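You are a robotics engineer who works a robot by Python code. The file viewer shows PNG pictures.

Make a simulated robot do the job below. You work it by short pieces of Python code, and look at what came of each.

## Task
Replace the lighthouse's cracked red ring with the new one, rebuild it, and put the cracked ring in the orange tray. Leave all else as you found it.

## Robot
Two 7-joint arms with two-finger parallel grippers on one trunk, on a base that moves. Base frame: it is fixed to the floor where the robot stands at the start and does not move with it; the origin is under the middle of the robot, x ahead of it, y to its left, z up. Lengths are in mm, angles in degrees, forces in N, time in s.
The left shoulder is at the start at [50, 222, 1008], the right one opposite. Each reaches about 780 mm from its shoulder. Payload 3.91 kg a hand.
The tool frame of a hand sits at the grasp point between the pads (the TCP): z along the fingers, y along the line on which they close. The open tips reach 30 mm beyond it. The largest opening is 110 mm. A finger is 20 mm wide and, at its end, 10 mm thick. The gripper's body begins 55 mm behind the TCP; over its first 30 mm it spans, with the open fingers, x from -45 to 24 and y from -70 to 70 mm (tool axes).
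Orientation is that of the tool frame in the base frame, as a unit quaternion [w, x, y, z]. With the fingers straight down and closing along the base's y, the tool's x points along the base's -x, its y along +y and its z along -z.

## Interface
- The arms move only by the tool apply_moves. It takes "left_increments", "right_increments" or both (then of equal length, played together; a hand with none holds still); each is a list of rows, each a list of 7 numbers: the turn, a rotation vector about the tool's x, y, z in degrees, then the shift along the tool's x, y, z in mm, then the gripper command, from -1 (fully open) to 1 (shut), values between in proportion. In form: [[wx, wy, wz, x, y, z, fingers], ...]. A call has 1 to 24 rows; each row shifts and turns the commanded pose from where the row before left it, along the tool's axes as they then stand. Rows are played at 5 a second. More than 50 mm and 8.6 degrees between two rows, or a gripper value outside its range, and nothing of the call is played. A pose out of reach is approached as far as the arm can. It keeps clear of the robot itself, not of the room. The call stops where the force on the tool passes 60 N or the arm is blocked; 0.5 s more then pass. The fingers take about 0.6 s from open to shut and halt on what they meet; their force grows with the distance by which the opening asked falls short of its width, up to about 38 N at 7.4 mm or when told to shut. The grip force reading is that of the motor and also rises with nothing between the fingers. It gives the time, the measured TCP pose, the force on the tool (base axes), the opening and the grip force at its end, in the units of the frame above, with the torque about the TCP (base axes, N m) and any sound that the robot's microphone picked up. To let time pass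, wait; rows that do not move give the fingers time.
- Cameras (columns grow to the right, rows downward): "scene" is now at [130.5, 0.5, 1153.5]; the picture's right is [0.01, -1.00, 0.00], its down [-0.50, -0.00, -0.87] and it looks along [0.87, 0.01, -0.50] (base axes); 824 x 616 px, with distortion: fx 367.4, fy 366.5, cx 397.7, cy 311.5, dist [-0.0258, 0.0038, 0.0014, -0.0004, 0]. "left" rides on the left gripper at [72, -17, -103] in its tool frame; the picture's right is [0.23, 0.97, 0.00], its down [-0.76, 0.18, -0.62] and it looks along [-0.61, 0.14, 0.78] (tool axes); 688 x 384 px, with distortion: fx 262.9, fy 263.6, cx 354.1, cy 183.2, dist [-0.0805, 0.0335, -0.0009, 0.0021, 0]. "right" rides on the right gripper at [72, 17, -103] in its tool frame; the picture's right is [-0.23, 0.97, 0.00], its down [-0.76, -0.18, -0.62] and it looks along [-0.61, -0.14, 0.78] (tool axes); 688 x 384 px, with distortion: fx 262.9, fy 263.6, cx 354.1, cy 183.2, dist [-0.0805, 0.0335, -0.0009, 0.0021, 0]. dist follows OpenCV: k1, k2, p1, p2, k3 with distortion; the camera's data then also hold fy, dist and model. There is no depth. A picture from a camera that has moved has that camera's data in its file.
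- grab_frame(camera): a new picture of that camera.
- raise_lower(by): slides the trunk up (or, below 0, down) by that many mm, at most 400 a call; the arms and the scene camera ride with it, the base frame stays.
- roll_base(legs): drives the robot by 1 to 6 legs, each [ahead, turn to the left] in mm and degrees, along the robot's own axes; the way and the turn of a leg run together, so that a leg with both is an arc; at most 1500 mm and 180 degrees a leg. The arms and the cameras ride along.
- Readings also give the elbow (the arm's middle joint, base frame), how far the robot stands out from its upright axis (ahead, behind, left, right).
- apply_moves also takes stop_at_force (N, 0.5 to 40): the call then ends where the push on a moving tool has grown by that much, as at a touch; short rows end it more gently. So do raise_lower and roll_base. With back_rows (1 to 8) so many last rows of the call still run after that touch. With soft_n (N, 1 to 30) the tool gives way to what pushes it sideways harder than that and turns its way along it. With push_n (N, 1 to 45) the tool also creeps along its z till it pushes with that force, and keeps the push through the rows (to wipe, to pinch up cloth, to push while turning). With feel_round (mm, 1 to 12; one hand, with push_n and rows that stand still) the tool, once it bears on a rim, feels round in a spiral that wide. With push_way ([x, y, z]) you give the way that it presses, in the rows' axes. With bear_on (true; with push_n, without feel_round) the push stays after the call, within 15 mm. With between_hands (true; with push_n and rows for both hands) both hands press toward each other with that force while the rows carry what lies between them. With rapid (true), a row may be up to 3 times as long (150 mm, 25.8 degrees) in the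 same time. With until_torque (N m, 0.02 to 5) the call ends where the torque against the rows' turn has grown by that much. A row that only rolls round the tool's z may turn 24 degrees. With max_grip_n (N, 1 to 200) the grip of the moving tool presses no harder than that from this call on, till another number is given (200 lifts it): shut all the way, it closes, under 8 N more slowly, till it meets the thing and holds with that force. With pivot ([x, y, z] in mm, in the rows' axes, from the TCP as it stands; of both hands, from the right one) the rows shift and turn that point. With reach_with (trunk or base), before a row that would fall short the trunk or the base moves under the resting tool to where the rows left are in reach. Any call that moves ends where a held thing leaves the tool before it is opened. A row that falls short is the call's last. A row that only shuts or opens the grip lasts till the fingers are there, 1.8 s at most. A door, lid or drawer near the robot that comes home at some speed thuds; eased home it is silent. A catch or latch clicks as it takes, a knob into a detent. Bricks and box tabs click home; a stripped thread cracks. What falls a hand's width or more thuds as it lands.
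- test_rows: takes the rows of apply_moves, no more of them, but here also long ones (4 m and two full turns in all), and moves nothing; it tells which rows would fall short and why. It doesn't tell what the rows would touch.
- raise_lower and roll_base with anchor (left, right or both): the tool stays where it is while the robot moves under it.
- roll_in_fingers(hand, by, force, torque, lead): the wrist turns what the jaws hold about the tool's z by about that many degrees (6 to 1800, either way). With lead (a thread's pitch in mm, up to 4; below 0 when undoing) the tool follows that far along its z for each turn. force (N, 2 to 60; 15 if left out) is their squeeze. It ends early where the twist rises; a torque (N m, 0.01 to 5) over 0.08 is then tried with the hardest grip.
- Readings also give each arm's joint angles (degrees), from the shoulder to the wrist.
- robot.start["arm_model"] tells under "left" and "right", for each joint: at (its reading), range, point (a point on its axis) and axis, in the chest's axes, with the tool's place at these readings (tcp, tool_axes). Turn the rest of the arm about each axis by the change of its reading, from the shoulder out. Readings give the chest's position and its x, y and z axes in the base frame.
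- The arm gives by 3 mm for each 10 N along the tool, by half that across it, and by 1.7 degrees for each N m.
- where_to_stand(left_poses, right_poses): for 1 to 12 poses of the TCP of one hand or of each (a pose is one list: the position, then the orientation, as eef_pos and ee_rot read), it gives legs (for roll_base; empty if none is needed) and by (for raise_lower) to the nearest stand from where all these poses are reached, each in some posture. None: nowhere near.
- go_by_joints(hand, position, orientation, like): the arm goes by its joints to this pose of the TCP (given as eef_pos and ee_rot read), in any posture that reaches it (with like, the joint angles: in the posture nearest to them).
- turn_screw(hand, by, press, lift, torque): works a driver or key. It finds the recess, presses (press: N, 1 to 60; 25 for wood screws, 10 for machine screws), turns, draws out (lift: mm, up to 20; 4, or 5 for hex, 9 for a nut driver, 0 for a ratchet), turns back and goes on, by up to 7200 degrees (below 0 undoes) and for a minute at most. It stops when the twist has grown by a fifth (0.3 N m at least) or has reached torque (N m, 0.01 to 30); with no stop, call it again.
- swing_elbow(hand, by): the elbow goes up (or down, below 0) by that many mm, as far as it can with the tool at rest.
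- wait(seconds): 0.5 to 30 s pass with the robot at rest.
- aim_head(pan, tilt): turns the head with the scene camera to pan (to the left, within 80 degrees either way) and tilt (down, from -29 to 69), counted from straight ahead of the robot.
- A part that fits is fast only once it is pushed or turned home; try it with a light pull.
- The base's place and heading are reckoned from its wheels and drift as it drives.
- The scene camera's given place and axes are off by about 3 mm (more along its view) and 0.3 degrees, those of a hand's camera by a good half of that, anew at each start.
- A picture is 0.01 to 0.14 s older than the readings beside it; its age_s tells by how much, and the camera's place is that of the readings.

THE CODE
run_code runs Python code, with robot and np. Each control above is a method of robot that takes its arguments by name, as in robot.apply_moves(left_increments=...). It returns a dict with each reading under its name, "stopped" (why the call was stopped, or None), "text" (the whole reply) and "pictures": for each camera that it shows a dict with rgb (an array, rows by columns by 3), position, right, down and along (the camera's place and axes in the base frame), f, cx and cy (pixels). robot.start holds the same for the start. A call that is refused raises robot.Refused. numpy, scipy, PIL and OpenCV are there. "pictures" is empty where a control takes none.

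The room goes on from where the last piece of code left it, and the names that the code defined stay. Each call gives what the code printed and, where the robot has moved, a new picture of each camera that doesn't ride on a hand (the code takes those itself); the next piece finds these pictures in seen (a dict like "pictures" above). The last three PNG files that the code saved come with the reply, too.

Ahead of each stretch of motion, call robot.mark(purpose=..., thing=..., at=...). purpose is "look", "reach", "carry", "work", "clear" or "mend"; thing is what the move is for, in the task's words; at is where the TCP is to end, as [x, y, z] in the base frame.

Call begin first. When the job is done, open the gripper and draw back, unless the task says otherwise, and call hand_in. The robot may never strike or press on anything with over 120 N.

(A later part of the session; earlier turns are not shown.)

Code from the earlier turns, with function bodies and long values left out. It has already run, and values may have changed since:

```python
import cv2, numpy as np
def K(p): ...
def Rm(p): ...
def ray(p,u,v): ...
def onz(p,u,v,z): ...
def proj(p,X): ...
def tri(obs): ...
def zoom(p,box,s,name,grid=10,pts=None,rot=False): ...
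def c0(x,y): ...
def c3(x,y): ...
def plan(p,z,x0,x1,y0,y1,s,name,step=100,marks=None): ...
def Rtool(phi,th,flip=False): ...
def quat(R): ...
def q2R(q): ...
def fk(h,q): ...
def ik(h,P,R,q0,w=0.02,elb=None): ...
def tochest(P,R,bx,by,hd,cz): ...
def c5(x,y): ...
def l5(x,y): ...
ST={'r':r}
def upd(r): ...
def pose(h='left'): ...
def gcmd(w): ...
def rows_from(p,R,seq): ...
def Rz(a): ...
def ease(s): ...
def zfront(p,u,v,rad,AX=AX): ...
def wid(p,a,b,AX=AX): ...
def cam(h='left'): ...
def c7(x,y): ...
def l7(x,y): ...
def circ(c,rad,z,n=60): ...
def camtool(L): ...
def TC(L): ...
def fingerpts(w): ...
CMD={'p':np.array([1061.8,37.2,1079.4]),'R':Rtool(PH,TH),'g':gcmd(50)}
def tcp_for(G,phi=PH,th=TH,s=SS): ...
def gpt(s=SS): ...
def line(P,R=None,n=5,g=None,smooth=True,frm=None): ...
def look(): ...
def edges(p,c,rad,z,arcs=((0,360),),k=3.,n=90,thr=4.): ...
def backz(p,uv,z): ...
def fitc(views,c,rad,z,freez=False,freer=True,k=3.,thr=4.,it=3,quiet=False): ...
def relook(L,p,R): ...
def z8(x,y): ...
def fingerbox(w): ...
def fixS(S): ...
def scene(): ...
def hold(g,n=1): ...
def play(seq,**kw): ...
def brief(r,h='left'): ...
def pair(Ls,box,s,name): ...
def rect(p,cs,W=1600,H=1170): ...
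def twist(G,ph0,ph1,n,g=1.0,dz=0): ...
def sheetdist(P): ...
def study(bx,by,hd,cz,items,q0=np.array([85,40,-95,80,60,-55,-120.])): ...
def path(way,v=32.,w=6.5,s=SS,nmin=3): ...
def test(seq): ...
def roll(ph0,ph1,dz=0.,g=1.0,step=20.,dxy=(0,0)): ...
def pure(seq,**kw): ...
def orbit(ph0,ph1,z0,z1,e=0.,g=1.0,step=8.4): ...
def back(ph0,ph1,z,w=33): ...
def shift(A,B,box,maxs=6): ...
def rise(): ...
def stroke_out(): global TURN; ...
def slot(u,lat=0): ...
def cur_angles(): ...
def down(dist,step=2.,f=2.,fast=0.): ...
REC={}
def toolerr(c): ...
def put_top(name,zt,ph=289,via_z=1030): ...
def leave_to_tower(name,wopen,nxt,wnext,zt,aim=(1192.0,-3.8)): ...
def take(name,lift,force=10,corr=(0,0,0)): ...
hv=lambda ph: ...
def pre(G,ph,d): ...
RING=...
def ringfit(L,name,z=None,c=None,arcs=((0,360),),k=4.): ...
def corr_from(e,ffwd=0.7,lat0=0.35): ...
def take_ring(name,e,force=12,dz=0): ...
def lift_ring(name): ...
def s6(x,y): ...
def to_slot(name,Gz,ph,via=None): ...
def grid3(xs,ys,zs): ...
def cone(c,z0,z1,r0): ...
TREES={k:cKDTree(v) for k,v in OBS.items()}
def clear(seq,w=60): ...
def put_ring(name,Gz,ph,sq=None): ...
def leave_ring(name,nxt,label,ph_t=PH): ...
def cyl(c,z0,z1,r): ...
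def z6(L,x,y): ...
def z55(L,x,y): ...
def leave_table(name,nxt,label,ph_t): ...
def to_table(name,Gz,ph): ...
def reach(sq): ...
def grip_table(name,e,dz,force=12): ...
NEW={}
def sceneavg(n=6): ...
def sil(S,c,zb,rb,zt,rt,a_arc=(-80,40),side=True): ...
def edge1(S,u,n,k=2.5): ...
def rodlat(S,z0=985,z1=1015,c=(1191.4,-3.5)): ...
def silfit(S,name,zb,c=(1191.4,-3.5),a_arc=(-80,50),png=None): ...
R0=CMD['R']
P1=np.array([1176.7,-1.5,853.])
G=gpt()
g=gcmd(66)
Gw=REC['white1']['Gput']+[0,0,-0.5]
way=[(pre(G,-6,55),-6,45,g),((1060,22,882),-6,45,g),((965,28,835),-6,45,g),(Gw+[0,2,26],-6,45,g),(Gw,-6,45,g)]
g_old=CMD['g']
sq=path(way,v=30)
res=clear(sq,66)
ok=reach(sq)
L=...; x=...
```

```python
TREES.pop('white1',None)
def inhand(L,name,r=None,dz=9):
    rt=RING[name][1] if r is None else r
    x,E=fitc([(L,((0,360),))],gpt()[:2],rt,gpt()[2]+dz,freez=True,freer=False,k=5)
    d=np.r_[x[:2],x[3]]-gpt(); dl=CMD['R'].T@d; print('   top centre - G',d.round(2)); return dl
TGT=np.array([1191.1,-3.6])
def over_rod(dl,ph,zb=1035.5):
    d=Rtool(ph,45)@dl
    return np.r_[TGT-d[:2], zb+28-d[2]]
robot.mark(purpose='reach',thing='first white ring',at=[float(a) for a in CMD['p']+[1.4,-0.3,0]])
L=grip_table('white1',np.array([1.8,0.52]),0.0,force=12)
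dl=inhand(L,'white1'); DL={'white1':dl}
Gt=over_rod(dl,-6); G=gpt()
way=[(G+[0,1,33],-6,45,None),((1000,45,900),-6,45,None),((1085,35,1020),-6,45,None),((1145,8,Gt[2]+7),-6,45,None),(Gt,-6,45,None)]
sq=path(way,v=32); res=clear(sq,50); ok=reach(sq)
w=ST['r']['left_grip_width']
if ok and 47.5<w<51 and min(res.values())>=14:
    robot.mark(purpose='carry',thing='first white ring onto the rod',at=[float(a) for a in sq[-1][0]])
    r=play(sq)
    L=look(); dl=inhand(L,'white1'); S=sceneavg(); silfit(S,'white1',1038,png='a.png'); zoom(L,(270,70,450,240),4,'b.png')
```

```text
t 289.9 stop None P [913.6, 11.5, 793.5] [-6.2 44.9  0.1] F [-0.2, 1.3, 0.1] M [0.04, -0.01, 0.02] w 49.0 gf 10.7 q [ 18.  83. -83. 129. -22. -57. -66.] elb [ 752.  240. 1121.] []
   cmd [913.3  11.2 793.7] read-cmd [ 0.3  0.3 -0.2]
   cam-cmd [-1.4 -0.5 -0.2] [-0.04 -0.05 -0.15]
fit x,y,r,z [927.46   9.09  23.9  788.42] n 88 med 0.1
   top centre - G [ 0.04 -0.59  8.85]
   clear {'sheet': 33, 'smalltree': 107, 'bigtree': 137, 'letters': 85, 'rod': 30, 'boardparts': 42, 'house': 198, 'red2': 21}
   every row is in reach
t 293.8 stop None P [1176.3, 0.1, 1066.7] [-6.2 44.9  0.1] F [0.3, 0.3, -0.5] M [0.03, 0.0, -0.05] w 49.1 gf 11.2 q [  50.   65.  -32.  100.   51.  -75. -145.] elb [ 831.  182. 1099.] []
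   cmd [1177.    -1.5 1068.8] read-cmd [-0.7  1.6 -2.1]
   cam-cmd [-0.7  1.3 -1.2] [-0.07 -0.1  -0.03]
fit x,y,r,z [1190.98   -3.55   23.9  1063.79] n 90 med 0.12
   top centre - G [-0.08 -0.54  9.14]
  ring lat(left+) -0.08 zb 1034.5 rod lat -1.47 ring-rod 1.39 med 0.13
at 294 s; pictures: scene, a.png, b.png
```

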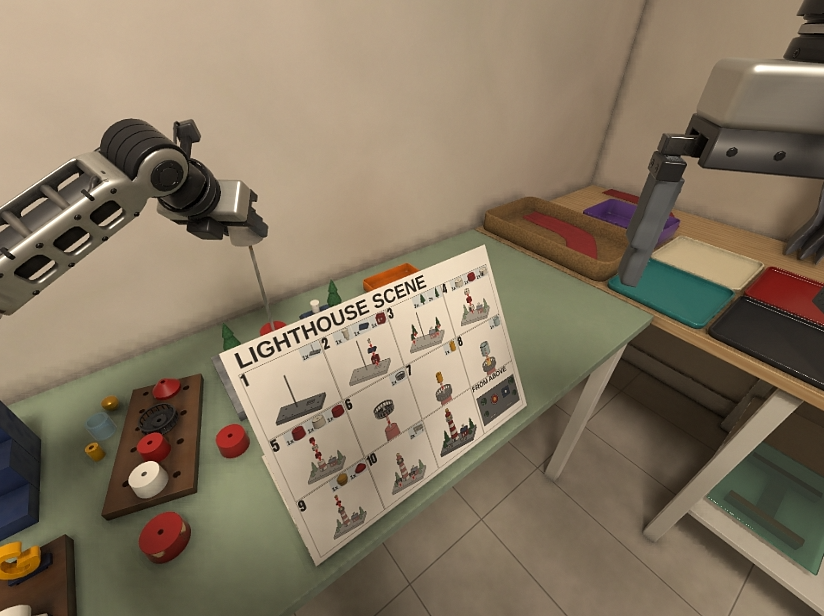

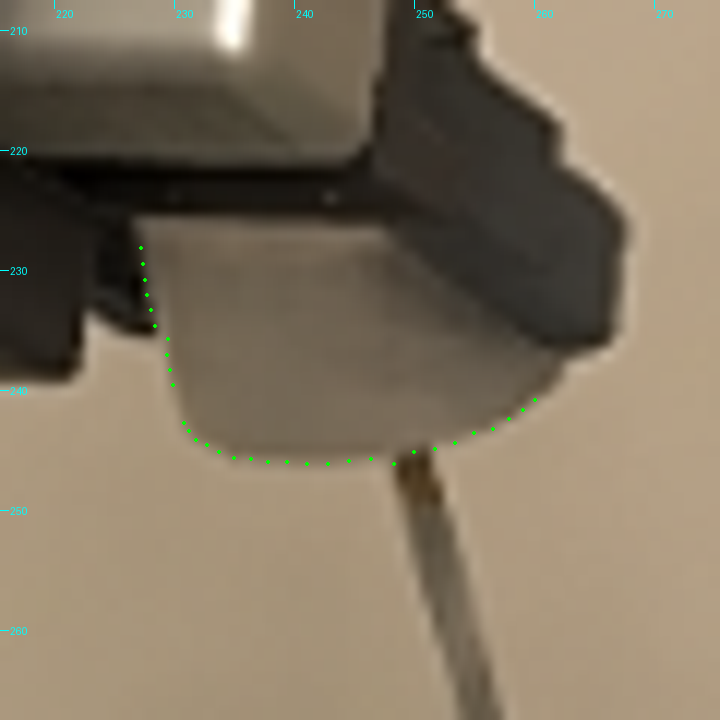

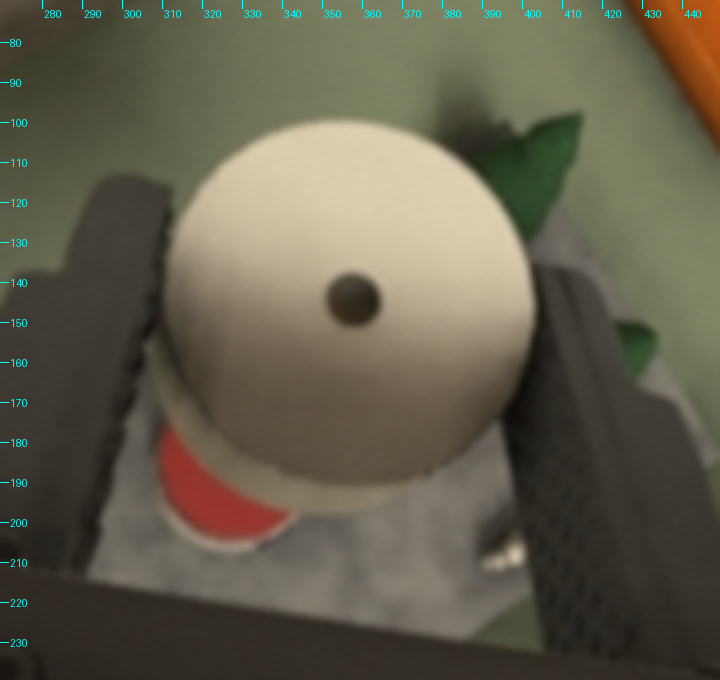

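```python
def thread(c,gap,zseat,xy1=None,f=4):
    """lower by small steps through the tip, then slide to zseat (cmd TCP z)"""
    P0=CMD['p'].copy(); R0=CMD['R']; c=np.r_[c,0]
    ds=[gap*.35,gap*.7,gap,gap+2,gap+4,gap+6,gap+8,gap+11,gap+15]
    sq=[(P0+c+[0,0,-d],R0,1.0) for d in ds if P0[2]-d>zseat+6]
    Pa=sq[-1][0]; P1=np.r_[Pa[:2] if xy1 is None else xy1,zseat+5]
    n=int(np.clip(np.ceil((Pa[2]-P1[2])/15),1,9)); sq+=line(P1,n=n,smooth=False,frm=sq[-1])
    sq+=[(P1-[0,0,d],R0,1.0) for d in (2.5,4.5,6.5,8.5,10.5,12.5)]
    return play(sq,stop_at_force=f)
d=CMD['R']@dl
zs=868-d[2]+14.14
r=thread([0.4,-1.0],9,zs,xy1=np.array([1191.3,-3.5])-d[:2]-20*CMD['R'][:2,2])
L=look(); dl=inhand(L,'white1'); print('expected seat',zs); zoom(L,(200,20,520,260),3,'b.png')
```

```text
t 303.7 stop stopped in row 23 (left hand): the force on the tool changed by as much as was asked; the commanded pose now lies on the row's line, as far along as the tool got P [1179.3, -1.3, 873.7] [-6.2 44.9  0.1] F [0.5, -0.6, -0.1] M [0.0, -0.03, -0.02] w 48.5 gf 10.4 q [  29.   59.  -38.   91.   34.  -49. -137.] elb [ 806.  174. 1036.] []
   STOPPED cmd [1177.3   -1.5  874.2]
   cam-cmd [1.3 0.2 0.5] [ 0.06 -0.16 -0.2 ]
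fit x,y,r,z [1190.53   -3.35   23.9   868.9 ] n 85 med 0.09
   top centre - G [-0.84 -0.38  8.8 ]
expected seat 872.9951506829551
at 304 s; pictures: scene, b.png
```

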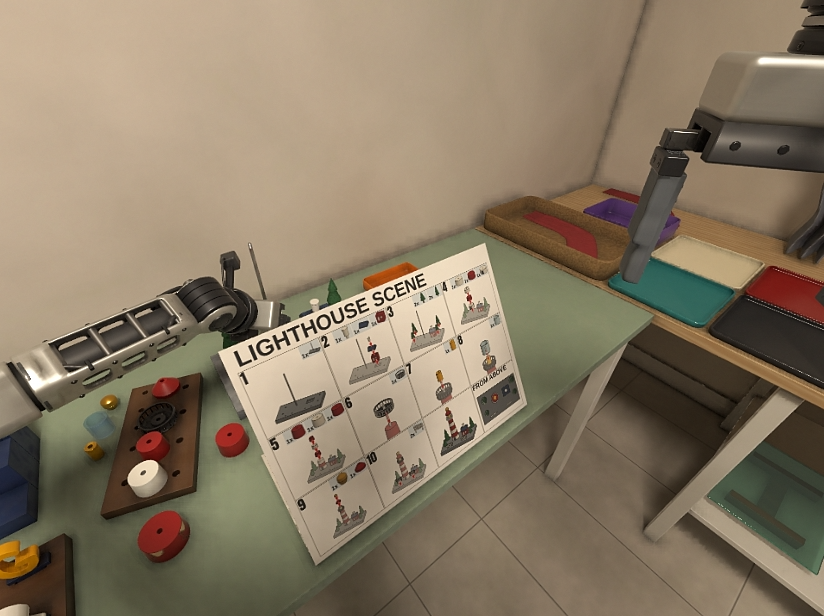

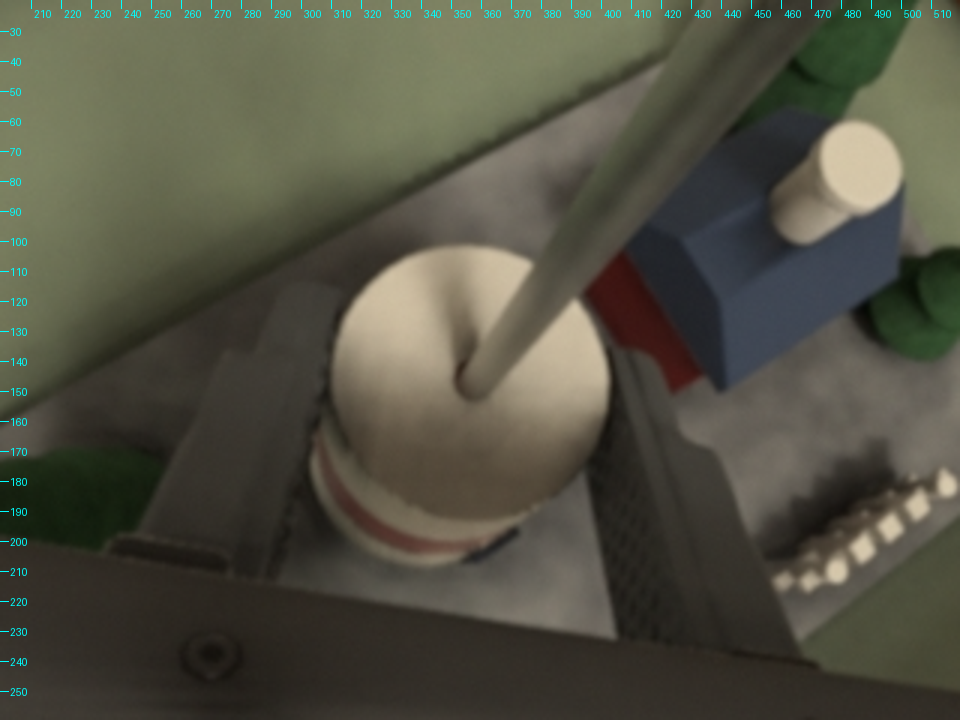

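```python
def fetch(prev,name,label,wopen_prev,wopen,mid,dfwd=1.2,ignore=(),minc=14):
    G=gpt(); ph0=cur_angles()[0]; ph=REC[name]['ph']; g0=gcmd(wopen_prev); g=gcmd(wopen)
    Gw=REC[name]['Gput']+[0,0,-0.3]+dfwd*hv(ph)
    way=[(pre(G,ph0,55),ph0,45,g0)]+[(m,p,45,g) for m,p in mid]+[(Gw+[0,0,27],ph,45,g),(Gw,ph,45,g)]
    g_old=CMD['g']; CMD['g']=g0
    sq=path(way,v=30); CMD['g']=g_old
    res=clear(sq,max(wopen,wopen_prev)); ok=reach(sq)
    if not(ok and min(v for k,v in res.items() if k not in ignore)>=minc): print('NOT MOVED'); return None
    robot.mark(purpose='clear',thing=prev,at=[float(a) for a in CMD['p']])
    r=play(hold(g0,2))
    robot.mark(purpose='reach',thing=label,at=[float(a) for a in sq[-1][0]])
    r=play(sq)
    L=look(); zoom(L,(200,20,520,260),3,'b.png')
    x,E=fitc([(L,((0,360),))],gpt()[:2],RING[name][1],gpt()[2]+9,freez=True,freer=False,k=5); print('top above G',x[3]-gpt()[2]); return toolerr(x)
e=fetch('first white ring, seated','red2','second red ring',64,62,[((1075,20,888),-4),((1010,27,842),-1)],ignore=('red2',))
```

```text
clear {'sheet': 35, 'smalltree': 38, 'bigtree': 30, 'letters': 112, 'rod': 17, 'boardparts': 10, 'house': 27, 'red2': 8}
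   every row is in reach
NOT MOVED
at 304 s; pictures: scene
```

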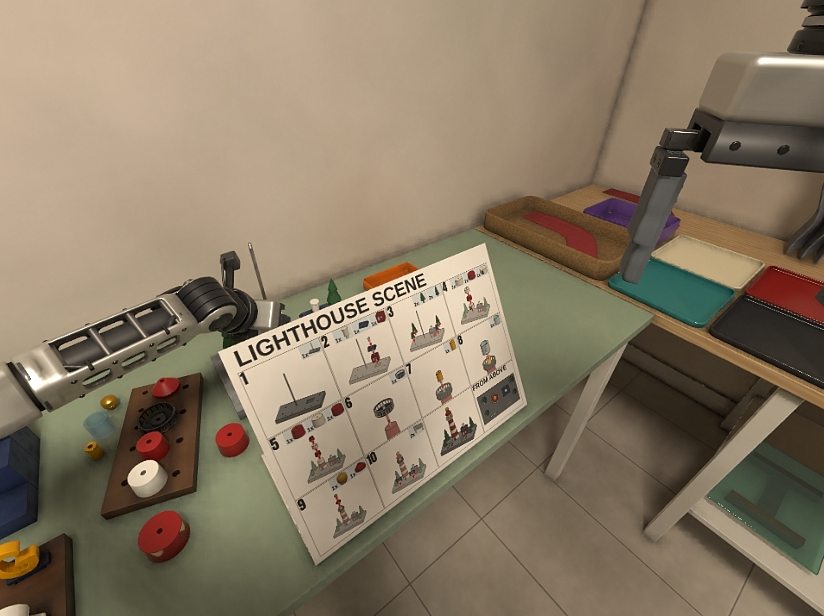

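```python
REC['red2']['ph']=5
e=fetch('first white ring, seated','red2','second red ring',64,60,[((1075,20,888),-3),((1010,27,842),3)],ignore=('red2',),minc=12)
```

```text
clear {'sheet': 33, 'smalltree': 38, 'bigtree': 30, 'letters': 117, 'rod': 17, 'boardparts': 12, 'house': 27, 'red2': 8}
   every row is in reach
t 304.4 stop None P [1179.3, -1.3, 873.6] [-6.2 44.9  0.1] F [0.0, 0.8, 0.2] M [-0.04, -0.02, -0.01] w 63.7 gf 0.1 q [  29.   59.  -38.   91.   34.  -49. -137.] elb [ 806.  174. 1036.] []
   cmd [1177.3   -1.5  874.2] read-cmd [ 2.   0.2 -0.6]
t 307.3 stop None P [976.3, 24.5, 792.5] [ 5.1 44.9  0. ] F [0.5, 0.7, 0.8] M [0.01, -0.02, 0.0] w 59.6 gf 0.1 q [ -5.  75. -44. 122.  -6. -58. -79.] elb [ 735.  236. 1082.] []
   cmd [976.1  25.9 793.4] read-cmd [ 0.2 -1.4 -0.9]
   cam-cmd [-1.5 -0.7 -0.4] [-0.02 -0.03  0.07]
fit x,y,r,z [989.95  26.72  22.   787.47] n 88 med 0.12
top above G 8.168566740646952
   err fwd,lat [-0.28  0.36] xy [-0.25 -0.38]
at 307 s; pictures: scene, b.png
```

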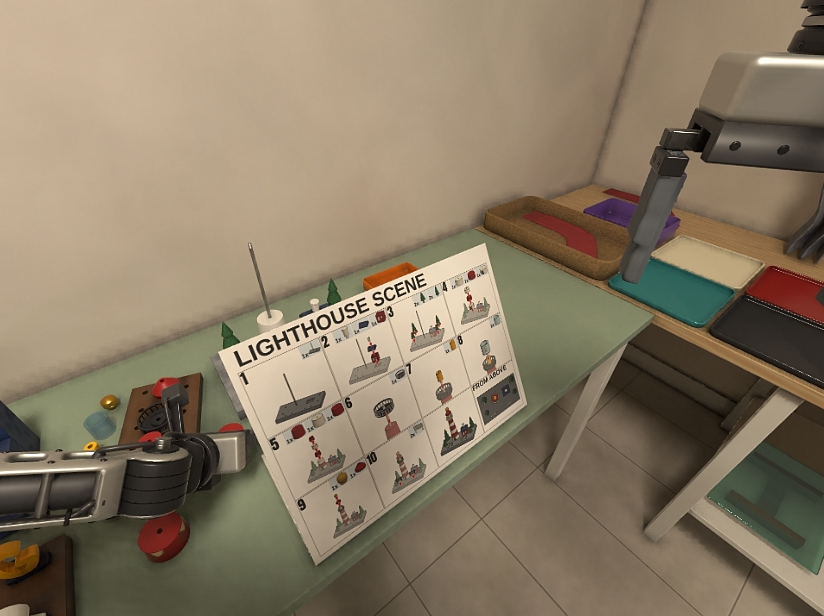

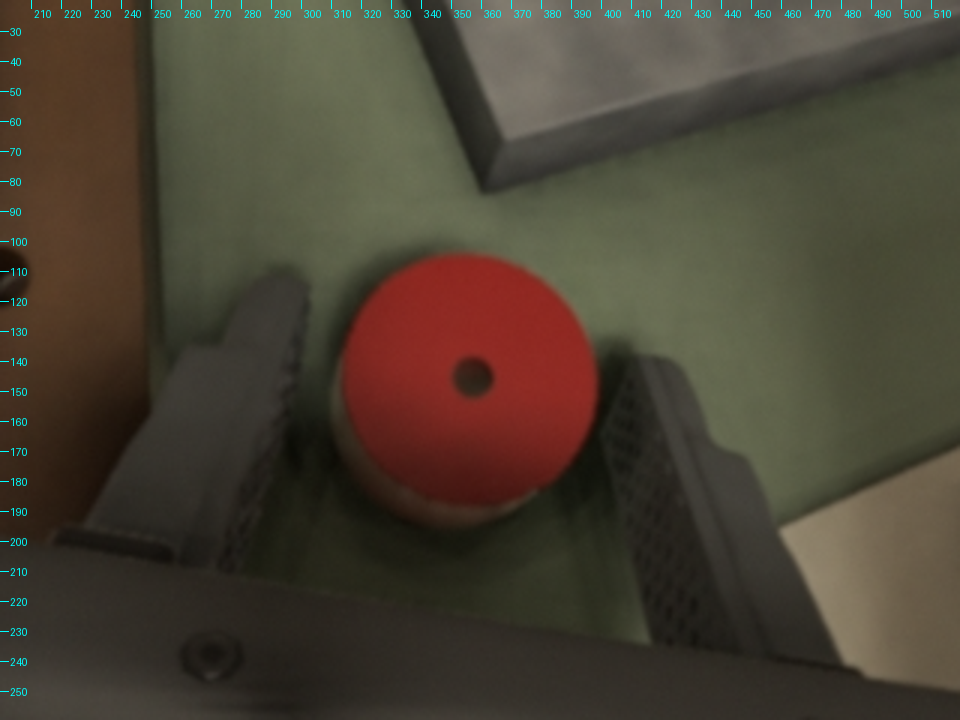

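```python
TREES.pop('red2',None)
def take(name,label,mid,wrange,pht=-6,ignore=(),minc=12,adj=(0.3,-0.7)):
    global L,S,dl
    r=play(hold(1.0,1),max_grip_n=12)
    L=look(); dl=inhand(L,name); DL[name]=dl
    Gt=over_rod(dl,pht)+np.r_[adj,0]; G=gpt(); ph0=cur_angles()[0]
    way=[(G+[0,0,33],ph0,45,None)]+[(m,p,45,None) for m,p in mid]+[((1145,8,Gt[2]+7),pht,45,None),(Gt,pht,45,None)]
    sq=path(way,v=32); w=r['left_grip_width']; res=clear(sq,w); ok=reach(sq)
    if not(ok and wrange[0]<w<wrange[1] and min(v for k,v in res.items() if k not in ignore)>=minc): print('NOT CARRIED'); return
    robot.mark(purpose='carry',thing=label+' onto the rod',at=[float(a) for a in sq[-1][0]])
    r=play(sq)
    L=look(); dl=inhand(L,name); S=sceneavg(); silfit(S,name,1036,png='a.png'); zoom(L,(270,70,450,240),4,'b.png')
    pm=(pose()[0]+camtool(cam())[0])/2; print('ring by readings',(pm+20*CMD['R'][:,2]+CMD['R']@dl).round(1))
take('red2','second red ring',[((1030,32,890),2),((1090,28,1015),-3)],(43,47))
```

```text
t 308.7 stop None P [976.2, 24.4, 792.1] [ 5.1 44.9  0. ] F [-0.6, -0.3, -0.2] M [-0.04, 0.03, 0.0] w 44.9 gf 10.4 q [ -5.  75. -44. 122.  -6. -58. -79.] elb [ 737.  238. 1080.] []
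   cmd [976.1  25.9 793.4] read-cmd [ 0.1 -1.5 -1.3]
   cam-cmd [-1.7 -0.8 -0.8] [-0.01 -0.01  0.07]
fit x,y,r,z [990.01  26.57  22.   788.01] n 89 med 0.08
   top centre - G [-0.19 -0.53  8.71]
   clear {'sheet': 13, 'smalltree': 76, 'bigtree': 119, 'letters': 117, 'rod': 28, 'boardparts': 16, 'house': 175}
   every row is in reach
t 312.3 stop None P [1178.4, -3.4, 1067.8] [-5.6 45.  -0.2] F [0.5, -0.9, -0.9] M [0.0, 0.01, 0.0] w 44.9 gf 10.1 q [  46.   59.  -23.   99.   46.  -80. -149.] elb [ 839.  166. 1073.] []
   cmd [1177.6   -2.3 1068.9] read-cmd [ 0.8 -1.1 -1.1]
   cam-cmd [ 0.7 -0.1 -0. ] [ 0.18 -0.09  0.3 ]
fit x,y,r,z [1191.52   -4.42   22.   1063.39] n 89 med 0.11
   top centre - G [-0.17 -0.6   8.6 ]
  ring lat(left+) -3.37 zb 1035.4 rod lat -1.52 ring-rod -1.86 med 0.12
ring by readings [1192.3   -5.  1062.8]
at 312 s; pictures: scene, a.png, b.png
```

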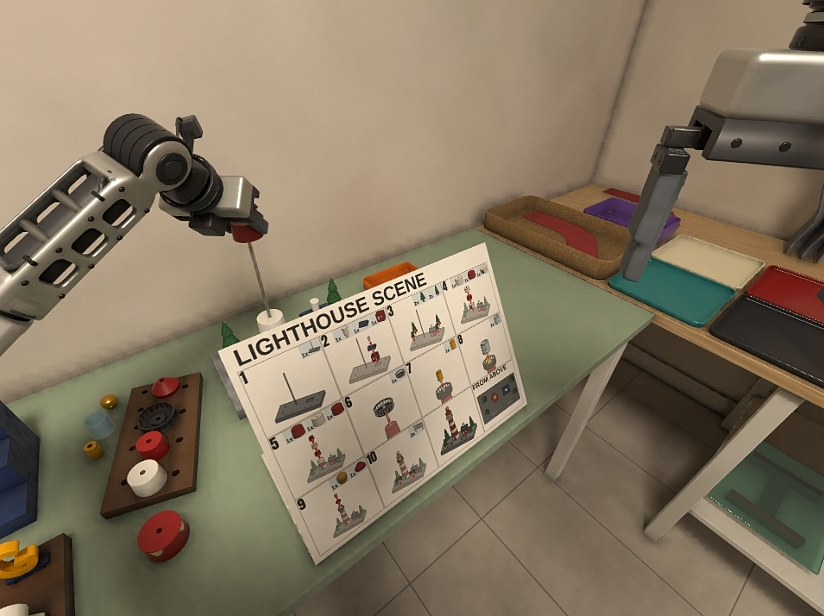

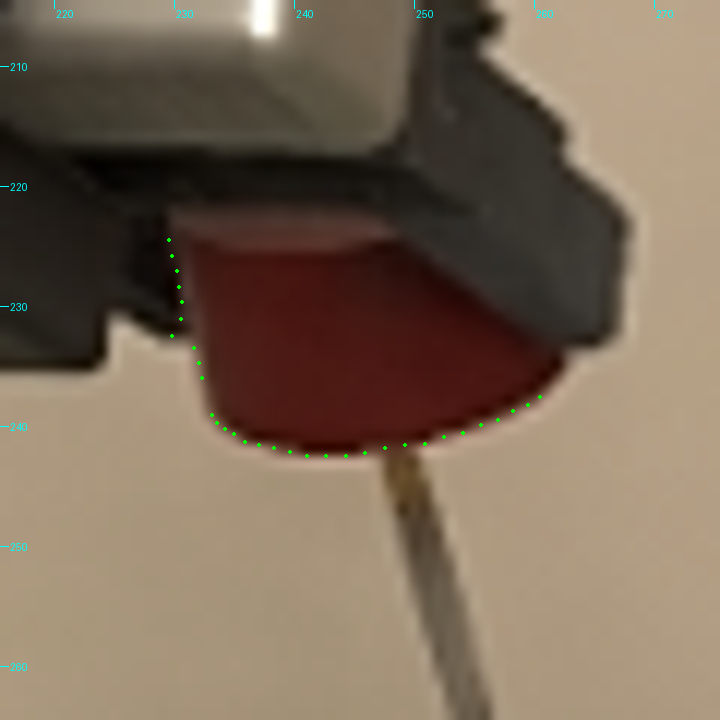

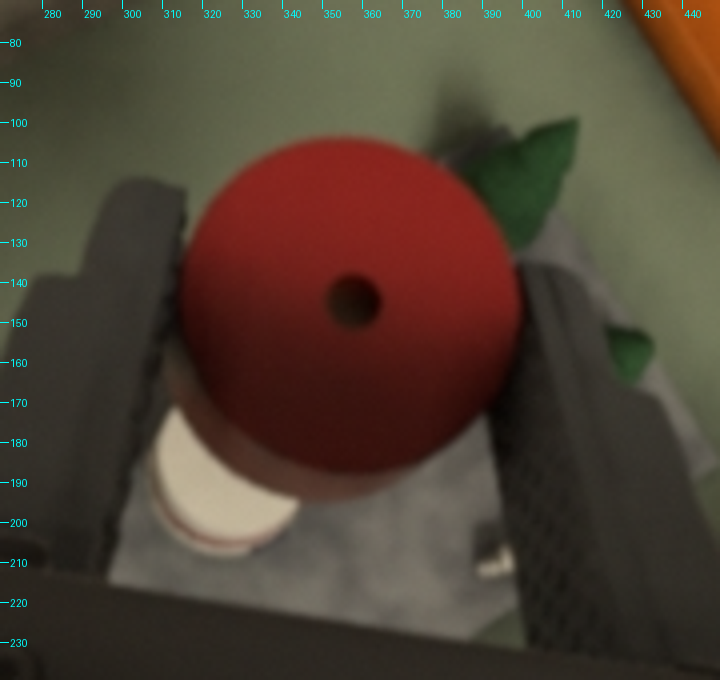

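```python
def seat(name,c,gap=9):
    global L,dl
    d=CMD['R']@dl; zs=RING[name][0]-d[2]+14.14+0.7
    r=thread(c,gap,zs,xy1=np.array([1191.0,-3.4])-d[:2]-20*CMD['R'][:2,2])
    L=look(); dl=inhand(L,name); print('expected seat',zs); zoom(L,(200,20,520,260),3,'b.png'); return r
r=seat('red2',[-1.0,1.4],gap=10)
```

```text
t 321.2 stop stopped in row 23 (left hand): the force on the tool changed by as much as was asked; the commanded pose now lies on the row's line, as far along as the tool got P [1177.0, -2.4, 900.7] [-5.7 44.6 -0.1] F [0.1, -0.3, 0.9] M [-0.01, 0.01, 0.0] w 44.9 gf 10.1 q [  25.   56.  -26.   94.   34.  -56. -143.] elb [ 802.  169. 1024.] []
   STOPPED cmd [1177.1   -1.3  900.7]
   cam-cmd [-0.6  0.4  0. ] [ 0.06 -0.32  0.22]
fit x,y,r,z [1191.46   -3.46   22.    894.83] n 85 med 0.13
   top centre - G [ 0.29 -0.67  8.24]
expected seat 902.2427834731924
at 321 s; pictures: scene, b.png
```

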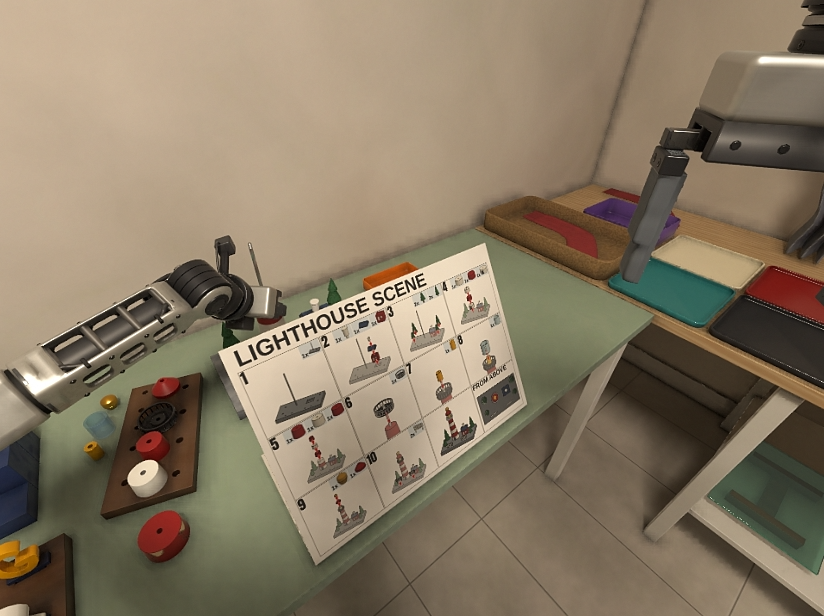

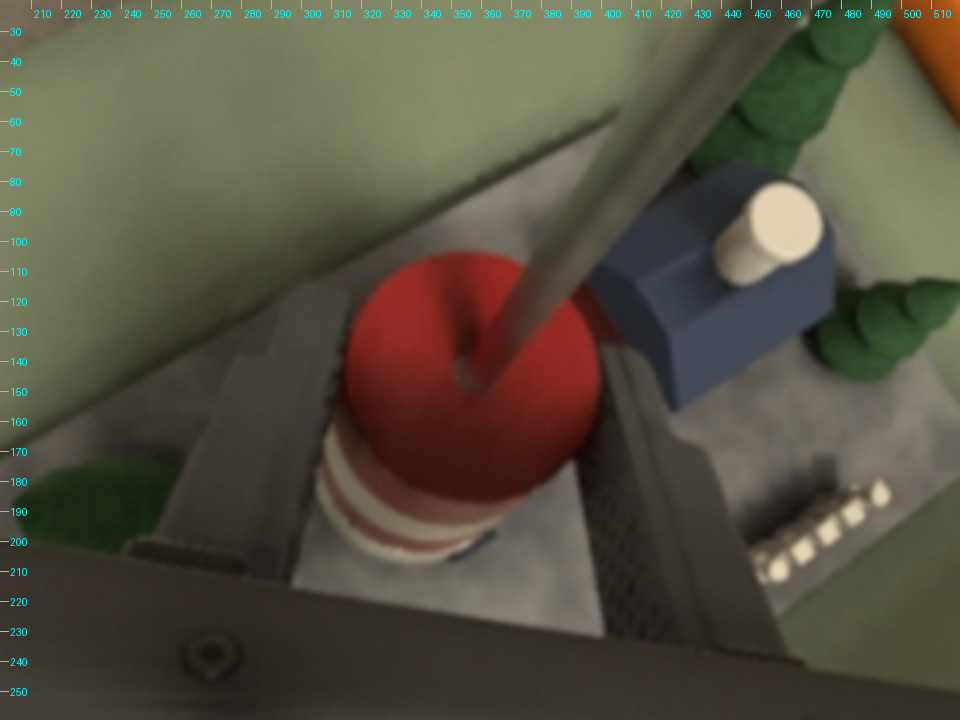

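```python
from scipy.spatial import cKDTree
TREES.pop('boardparts',None)
for nm,c,z0,z1,rr in (('white2',(915.7,120.3),778,806,22.3),('red3',(965.8,137.7),778,806,20.4),('gallery',(1021.6,157),778,797,28.4),('roof',(1092.4,181.5),778,804,22.7),('lamp',(970,244.9),761,785,9),('glass',(1015.3,260.6),761,794,17),('knob',(1067.3,278.6),761,787,12),('cracked',(845,68),761,789,28)):
    TREES[nm]=cKDTree(cyl(c,z0,z1,rr))
e=fetch('second red ring, seated','white2','second white ring',60,56,[((1065,35,915),0),((955,98,865),15)],ignore=('white2',),minc=11,dfwd=0.7)
```

```text
clear {'sheet': 31, 'smalltree': 66, 'bigtree': 38, 'letters': 23, 'rod': 19, 'house': 43, 'white2': 8, 'red3': 28, 'gallery': 73, 'roof': 121, 'lamp': 88, 'glass': 121, 'knob': 178, 'cracked': 29}
   every row is in reach
t 321.9 stop None P [1176.9, 0.4, 900.6] [-5.7 44.6 -0.1] F [-0.5, 0.2, 0.7] M [-0.02, 0.0, -0.03] w 59.8 gf 0.1 q [  25.   56.  -26.   94.   34.  -56. -143.] elb [ 800.  170. 1022.] []
   cmd [1177.1   -1.3  900.7] read-cmd [-0.2  1.7 -0.1]
t 325.5 stop None P [902.8, 116.6, 811.8] [19.6 44.9  0.3] F [-0.6, -0.7, -0.4] M [-0.04, 0.0, 0.01] w 56.8 gf 0.0 q [-13.  93. -55. 130. -15. -65. -45.] elb [ 744.  245. 1172.] []
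   cmd [903.1 115.8 811. ] read-cmd [-0.3  0.8  0.8]
   cam-cmd [-1.6  0.8 -0.6] [ 0.05 -0.14  0.05]
fit x,y,r,z [916.11 119.4   20.   806.06] n 87 med 0.11
top above G 9.247401640490011
   err fwd,lat [-0.66  1.03] xy [-0.26 -1.19]
at 326 s; pictures: scene, b.png
```

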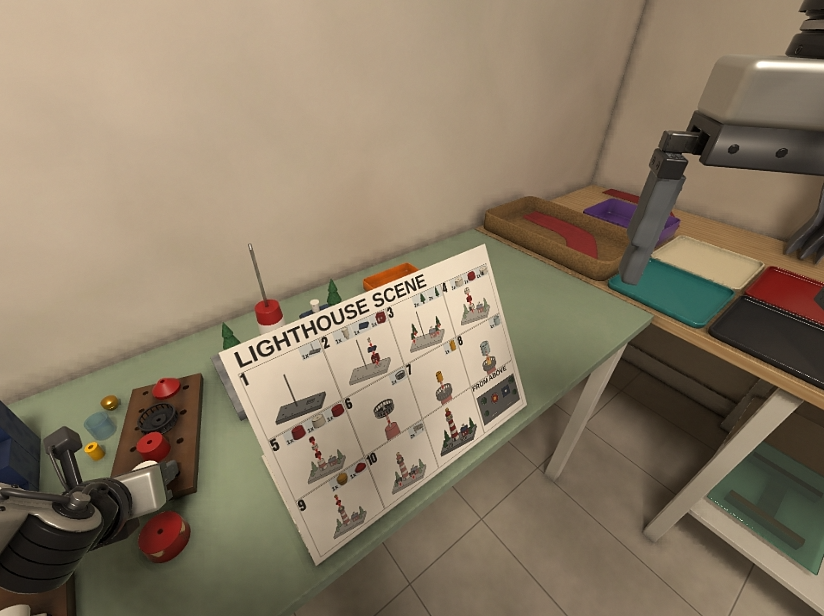

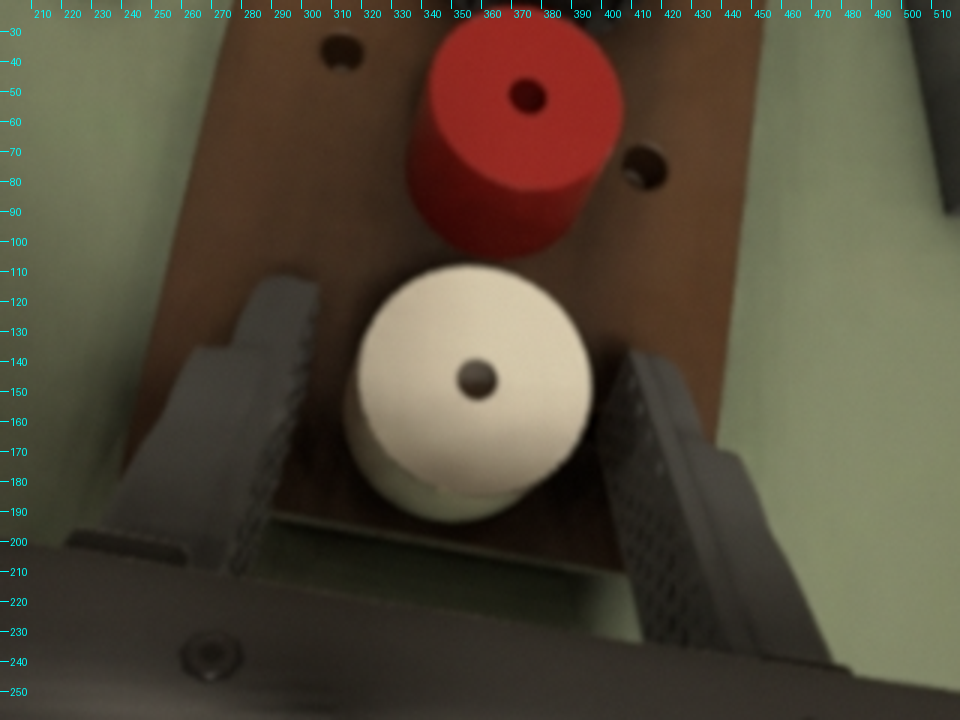

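```python
TREES.pop('white2',None)
take('white2','second white ring',[((985,92,905),12),((1085,45,1020),0)],(39,43),adj=(0,0))
```

```text
t 327.3 stop None P [903.6, 116.8, 810.5] [19.7 44.9  0.2] F [1.4, 0.3, 0.3] M [0.0, -0.01, -0.01] w 40.3 gf 10.6 q [-13.  93. -55. 130. -15. -65. -45.] elb [ 744.  245. 1172.] []
   cmd [903.1 115.8 811. ] read-cmd [ 0.5  1.  -0.5]
   cam-cmd [ 0.1  1.  -0.6] [ 0.03 -0.14  0.22]
fit x,y,r,z [915.3  119.6   20.   805.62] n 87 med 0.1
   top centre - G [-1.07 -0.99  8.8 ]
   clear {'sheet': 43, 'smalltree': 115, 'bigtree': 149, 'letters': 24, 'rod': 26, 'house': 198, 'red3': 23, 'gallery': 71, 'roof': 135, 'lamp': 94, 'glass': 125, 'knob': 181, 'cracked': 34}
   every row is in reach
t 331.3 stop None P [1179.3, -1.7, 1068.8] [-5.9 44.9 -0.1] F [0.1, 0.1, -0.7] M [-0.01, 0.01, -0.01] w 40.3 gf 9.7 q [ -30.  145.   -3.   99.   84.  -13. -111.] elb [ 825.   86. 1371.] []
   cmd [1178.4   -1.7 1068.8] read-cmd [ 0.9  0.  -0. ]
   cam-cmd [ 0.6 -0.5  1.1] [0.1  0.01 0.05]
fit x,y,r,z [1190.86   -3.62   20.   1063.37] n 90 med 0.08
   top centre - G [-1.64 -0.44  8.67]
  ring lat(left+) -1.94 zb 1035.6 rod lat -1.46 ring-rod -0.48 med 0.13
ring by readings [1191.6   -3.8 1063.9]
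at 331 s; pictures: scene, a.png, b.png
```

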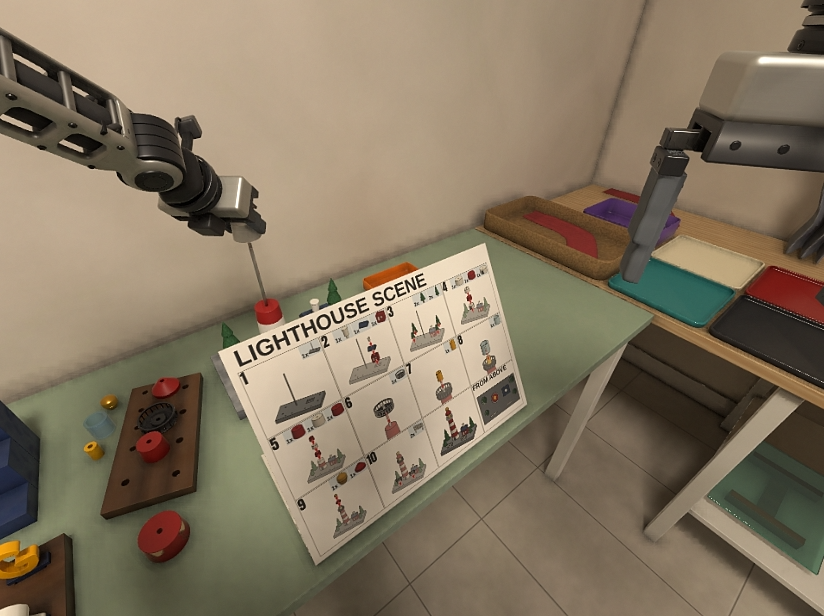

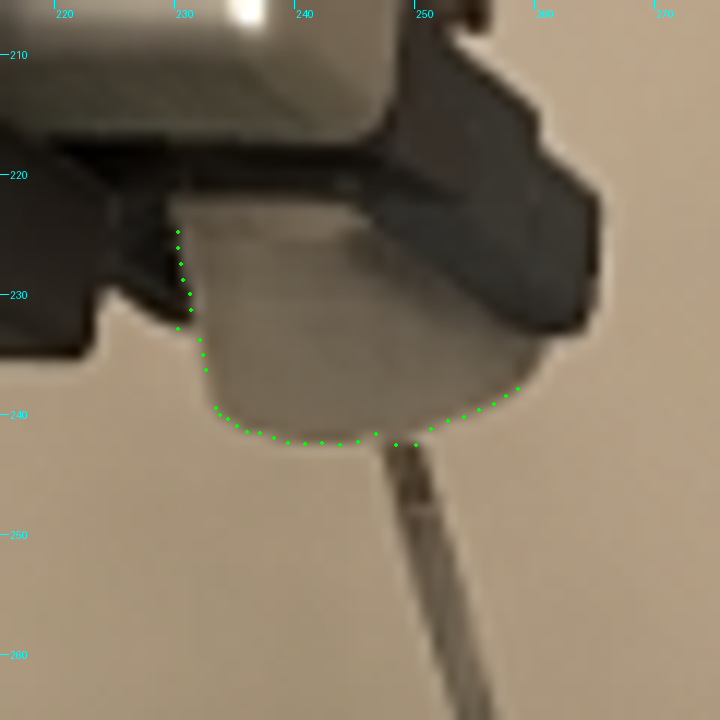

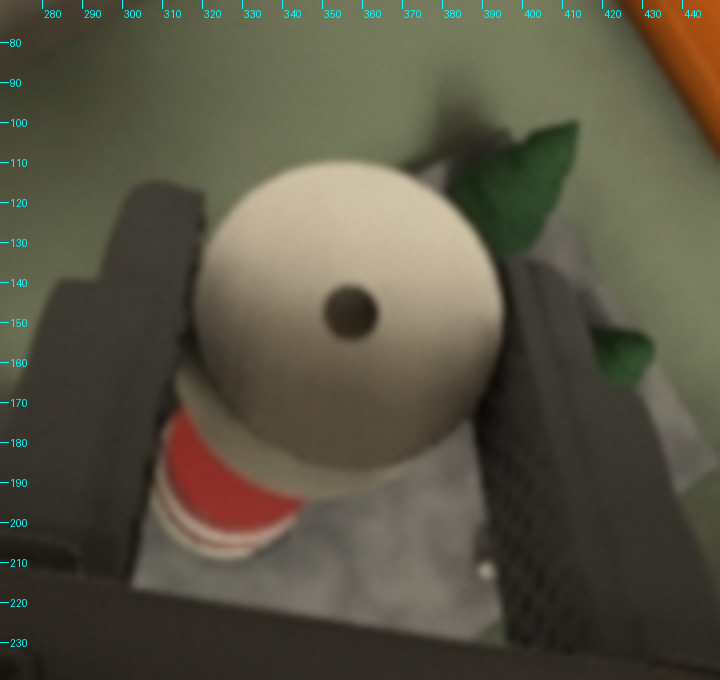

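```python
if reach(line([1178.4,-1.5,925],n=10,smooth=False)): r=seat('white2',[-0.3,0.3],gap=10)
```

```text
every row is in reach
t 339.0 stop stopped in row 23 (left hand): the force on the tool changed by as much as was asked; the commanded pose now lies on the row's line, as far along as the tool got P [1178.9, -1.2, 928.8] [-6.  44.8  0. ] F [0.2, 0.3, 1.1] M [0.0, -0.02, 0.01] w 40.3 gf 10.2 q [-58. 125.  22.  96.  39. -26. -86.] elb [ 869.  146. 1249.] []
   STOPPED cmd [1178.6   -1.5  929.8]
   cam-cmd [1.2 1.5 1. ] [ 0.13 -0.06  0.05]
fit x,y,r,z [1191.28   -3.39   20.    924.  ] n 85 med 0.09
   top centre - G [-1.36 -0.43  8.37]
expected seat 930.167286280834
at 339 s; pictures: scene, b.png
```

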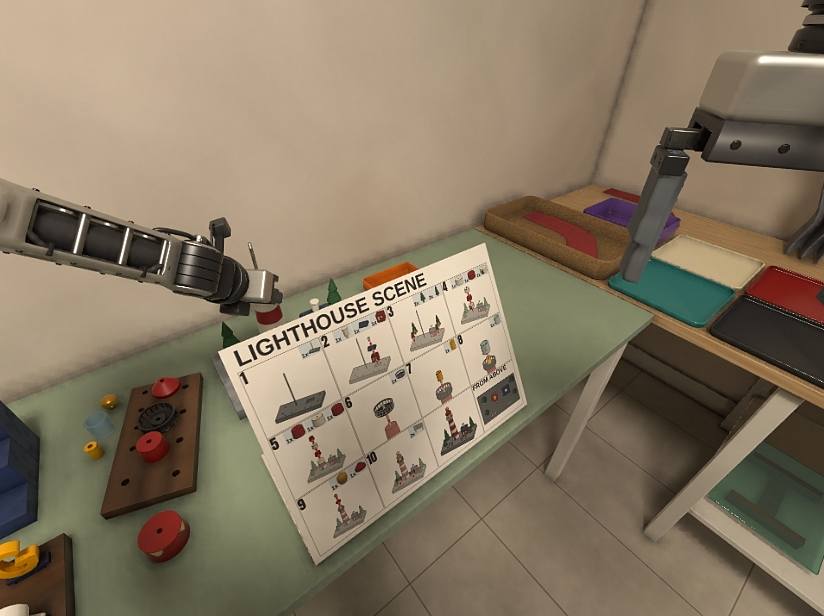

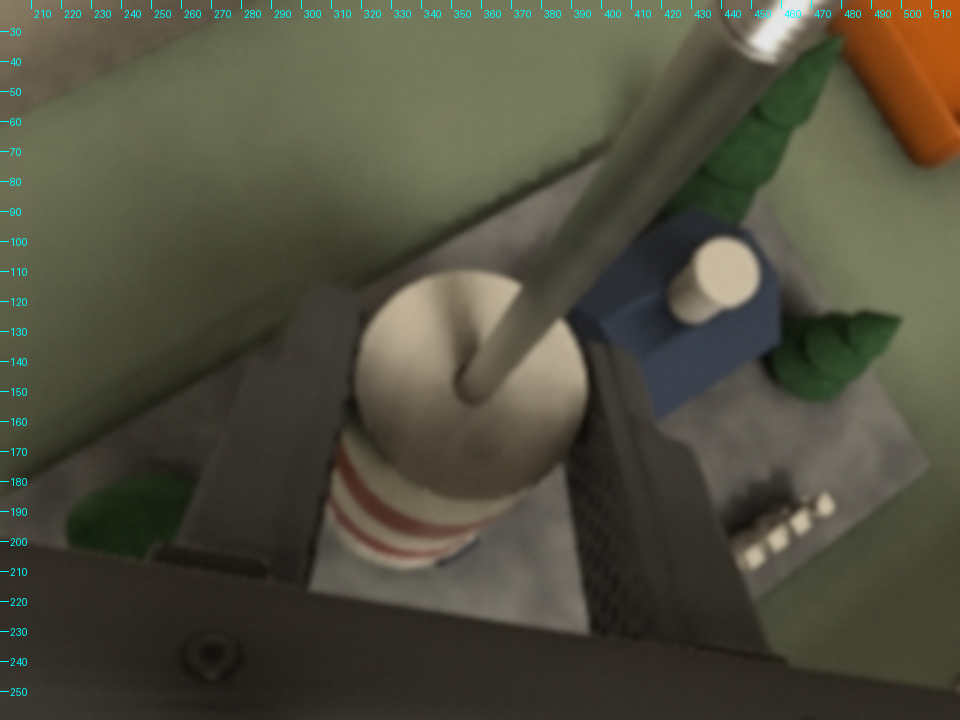

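```python
e=fetch('second white ring, seated','red3','top red ring',56,52,[((1075,45,930),0),((990,118,865),12)],ignore=('red3',),minc=11,dfwd=0.7)
```

```text
clear {'sheet': 37, 'smalltree': 76, 'bigtree': 54, 'letters': 31, 'rod': 28, 'house': 68, 'red3': 8, 'gallery': 22, 'roof': 98, 'lamp': 55, 'glass': 74, 'knob': 126, 'cracked': 38}
   every row is in reach
t 339.8 stop None P [1178.9, -1.2, 928.8] [-5.6 44.9 -0.2] F [0.0, -0.3, 0.3] M [-0.01, 0.01, 0.01] w 56.4 gf 0.0 q [-58. 125.  21.  96.  39. -26. -86.] elb [ 869.  146. 1249.] []
   cmd [1178.6   -1.5  929.8] read-cmd [ 0.3  0.3 -1. ]
t 343.5 stop None P [953.6, 134.7, 809.3] [14.7 45.   0.2] F [-0.8, 0.2, 1.1] M [-0.01, 0.0, 0.02] w 51.8 gf 0.0 q [ -6.  95. -56. 121. -12. -52. -50.] elb [ 745.  248. 1179.] []
   cmd [952.8 134.2 811.3] read-cmd [ 0.8  0.5 -2. ]
   cam-cmd [ 0.2  0.1 -1.7] [-0.06  0.05 -0.11]
fit x,y,r,z [966.43 136.98  18.1  806.14] n 90 med 0.12
top above G 8.98574442107929
   err fwd,lat [-0.27  0.84] xy [-0.04 -0.89]
at 344 s; pictures: scene, b.png
```

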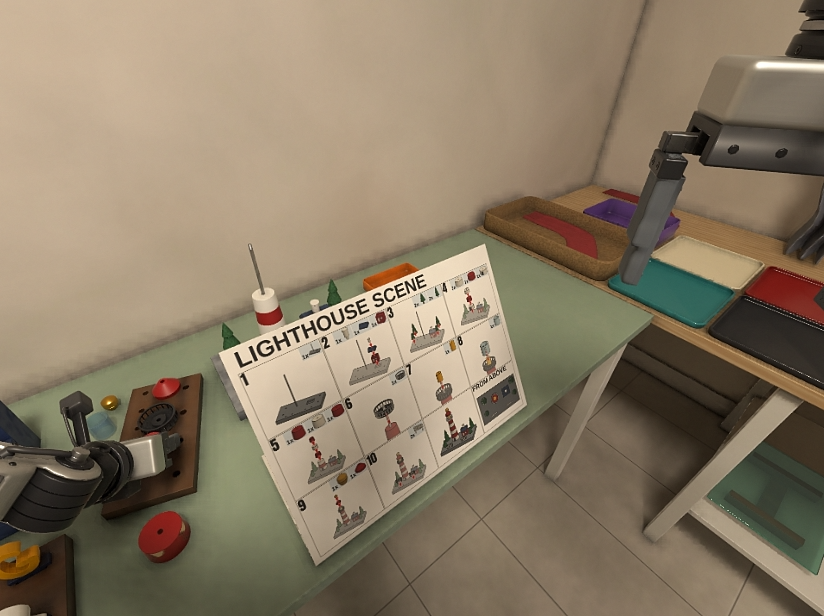

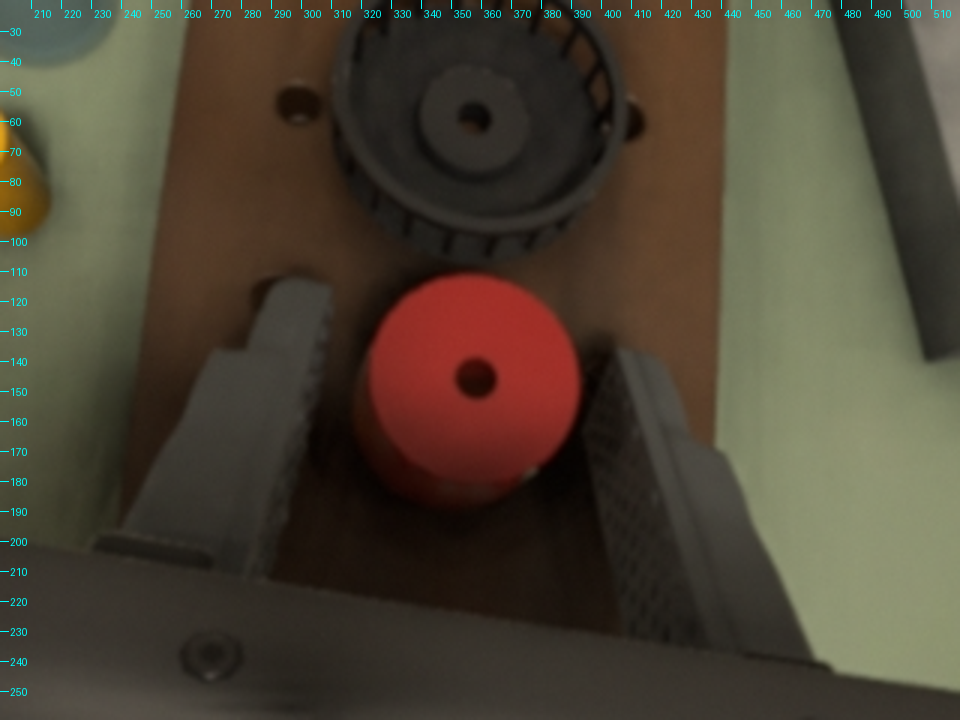

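```python
TREES.pop('red3',None)
take('red3','top red ring',[((1015,105,905),10),((1092,50,1020),0)],(35,39),adj=(-0.2,0.1))
```

```text
t 344.9 stop None P [954.0, 135.2, 808.9] [14.5 45.   0.2] F [1.3, -0.3, -0.5] M [-0.01, 0.01, 0.03] w 36.7 gf 9.7 q [ -6.  95. -56. 121. -12. -52. -50.] elb [ 745.  248. 1179.] []
   cmd [952.8 134.2 811.3] read-cmd [ 1.2  1.  -2.4]
   cam-cmd [-0.2  0.1 -1.7] [-0.08  0.03 -0.11]
fit x,y,r,z [967.13 137.14  18.1  805.6 ] n 88 med 0.08
   top centre - G [ 0.65 -0.72  8.44]
   clear {'sheet': 54, 'smalltree': 100, 'bigtree': 130, 'letters': 33, 'rod': 24, 'house': 199, 'gallery': 19, 'roof': 96, 'lamp': 65, 'glass': 82, 'knob': 132, 'cracked': 42}
   every row is in reach
t 348.6 stop None P [1175.9, -0.2, 1066.4] [-6.  44.7 -0. ] F [-0.2, -0.2, 0.0] M [-0.03, -0.01, 0.04] w 36.6 gf 9.8 q [ -29.  138.    2.  100.   79.  -19. -112.] elb [ 818.  115. 1355.] []
   cmd [1176.5   -1.1 1069.2] read-cmd [-0.6  0.9 -2.8]
   cam-cmd [-1.8  1.4 -0.9] [ 0.02 -0.25 -0.  ]
fit x,y,r,z [1190.33   -3.35   18.1  1064.13] n 89 med 0.12
   top centre - G [-0.22 -0.75  9.07]
  ring lat(left+) 0.52 zb 1035.4 rod lat -1.4 ring-rod 1.93 med 0.13
ring by readings [1189.1   -2.2 1062.3]
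at 349 s; pictures: scene, a.png, b.png
```

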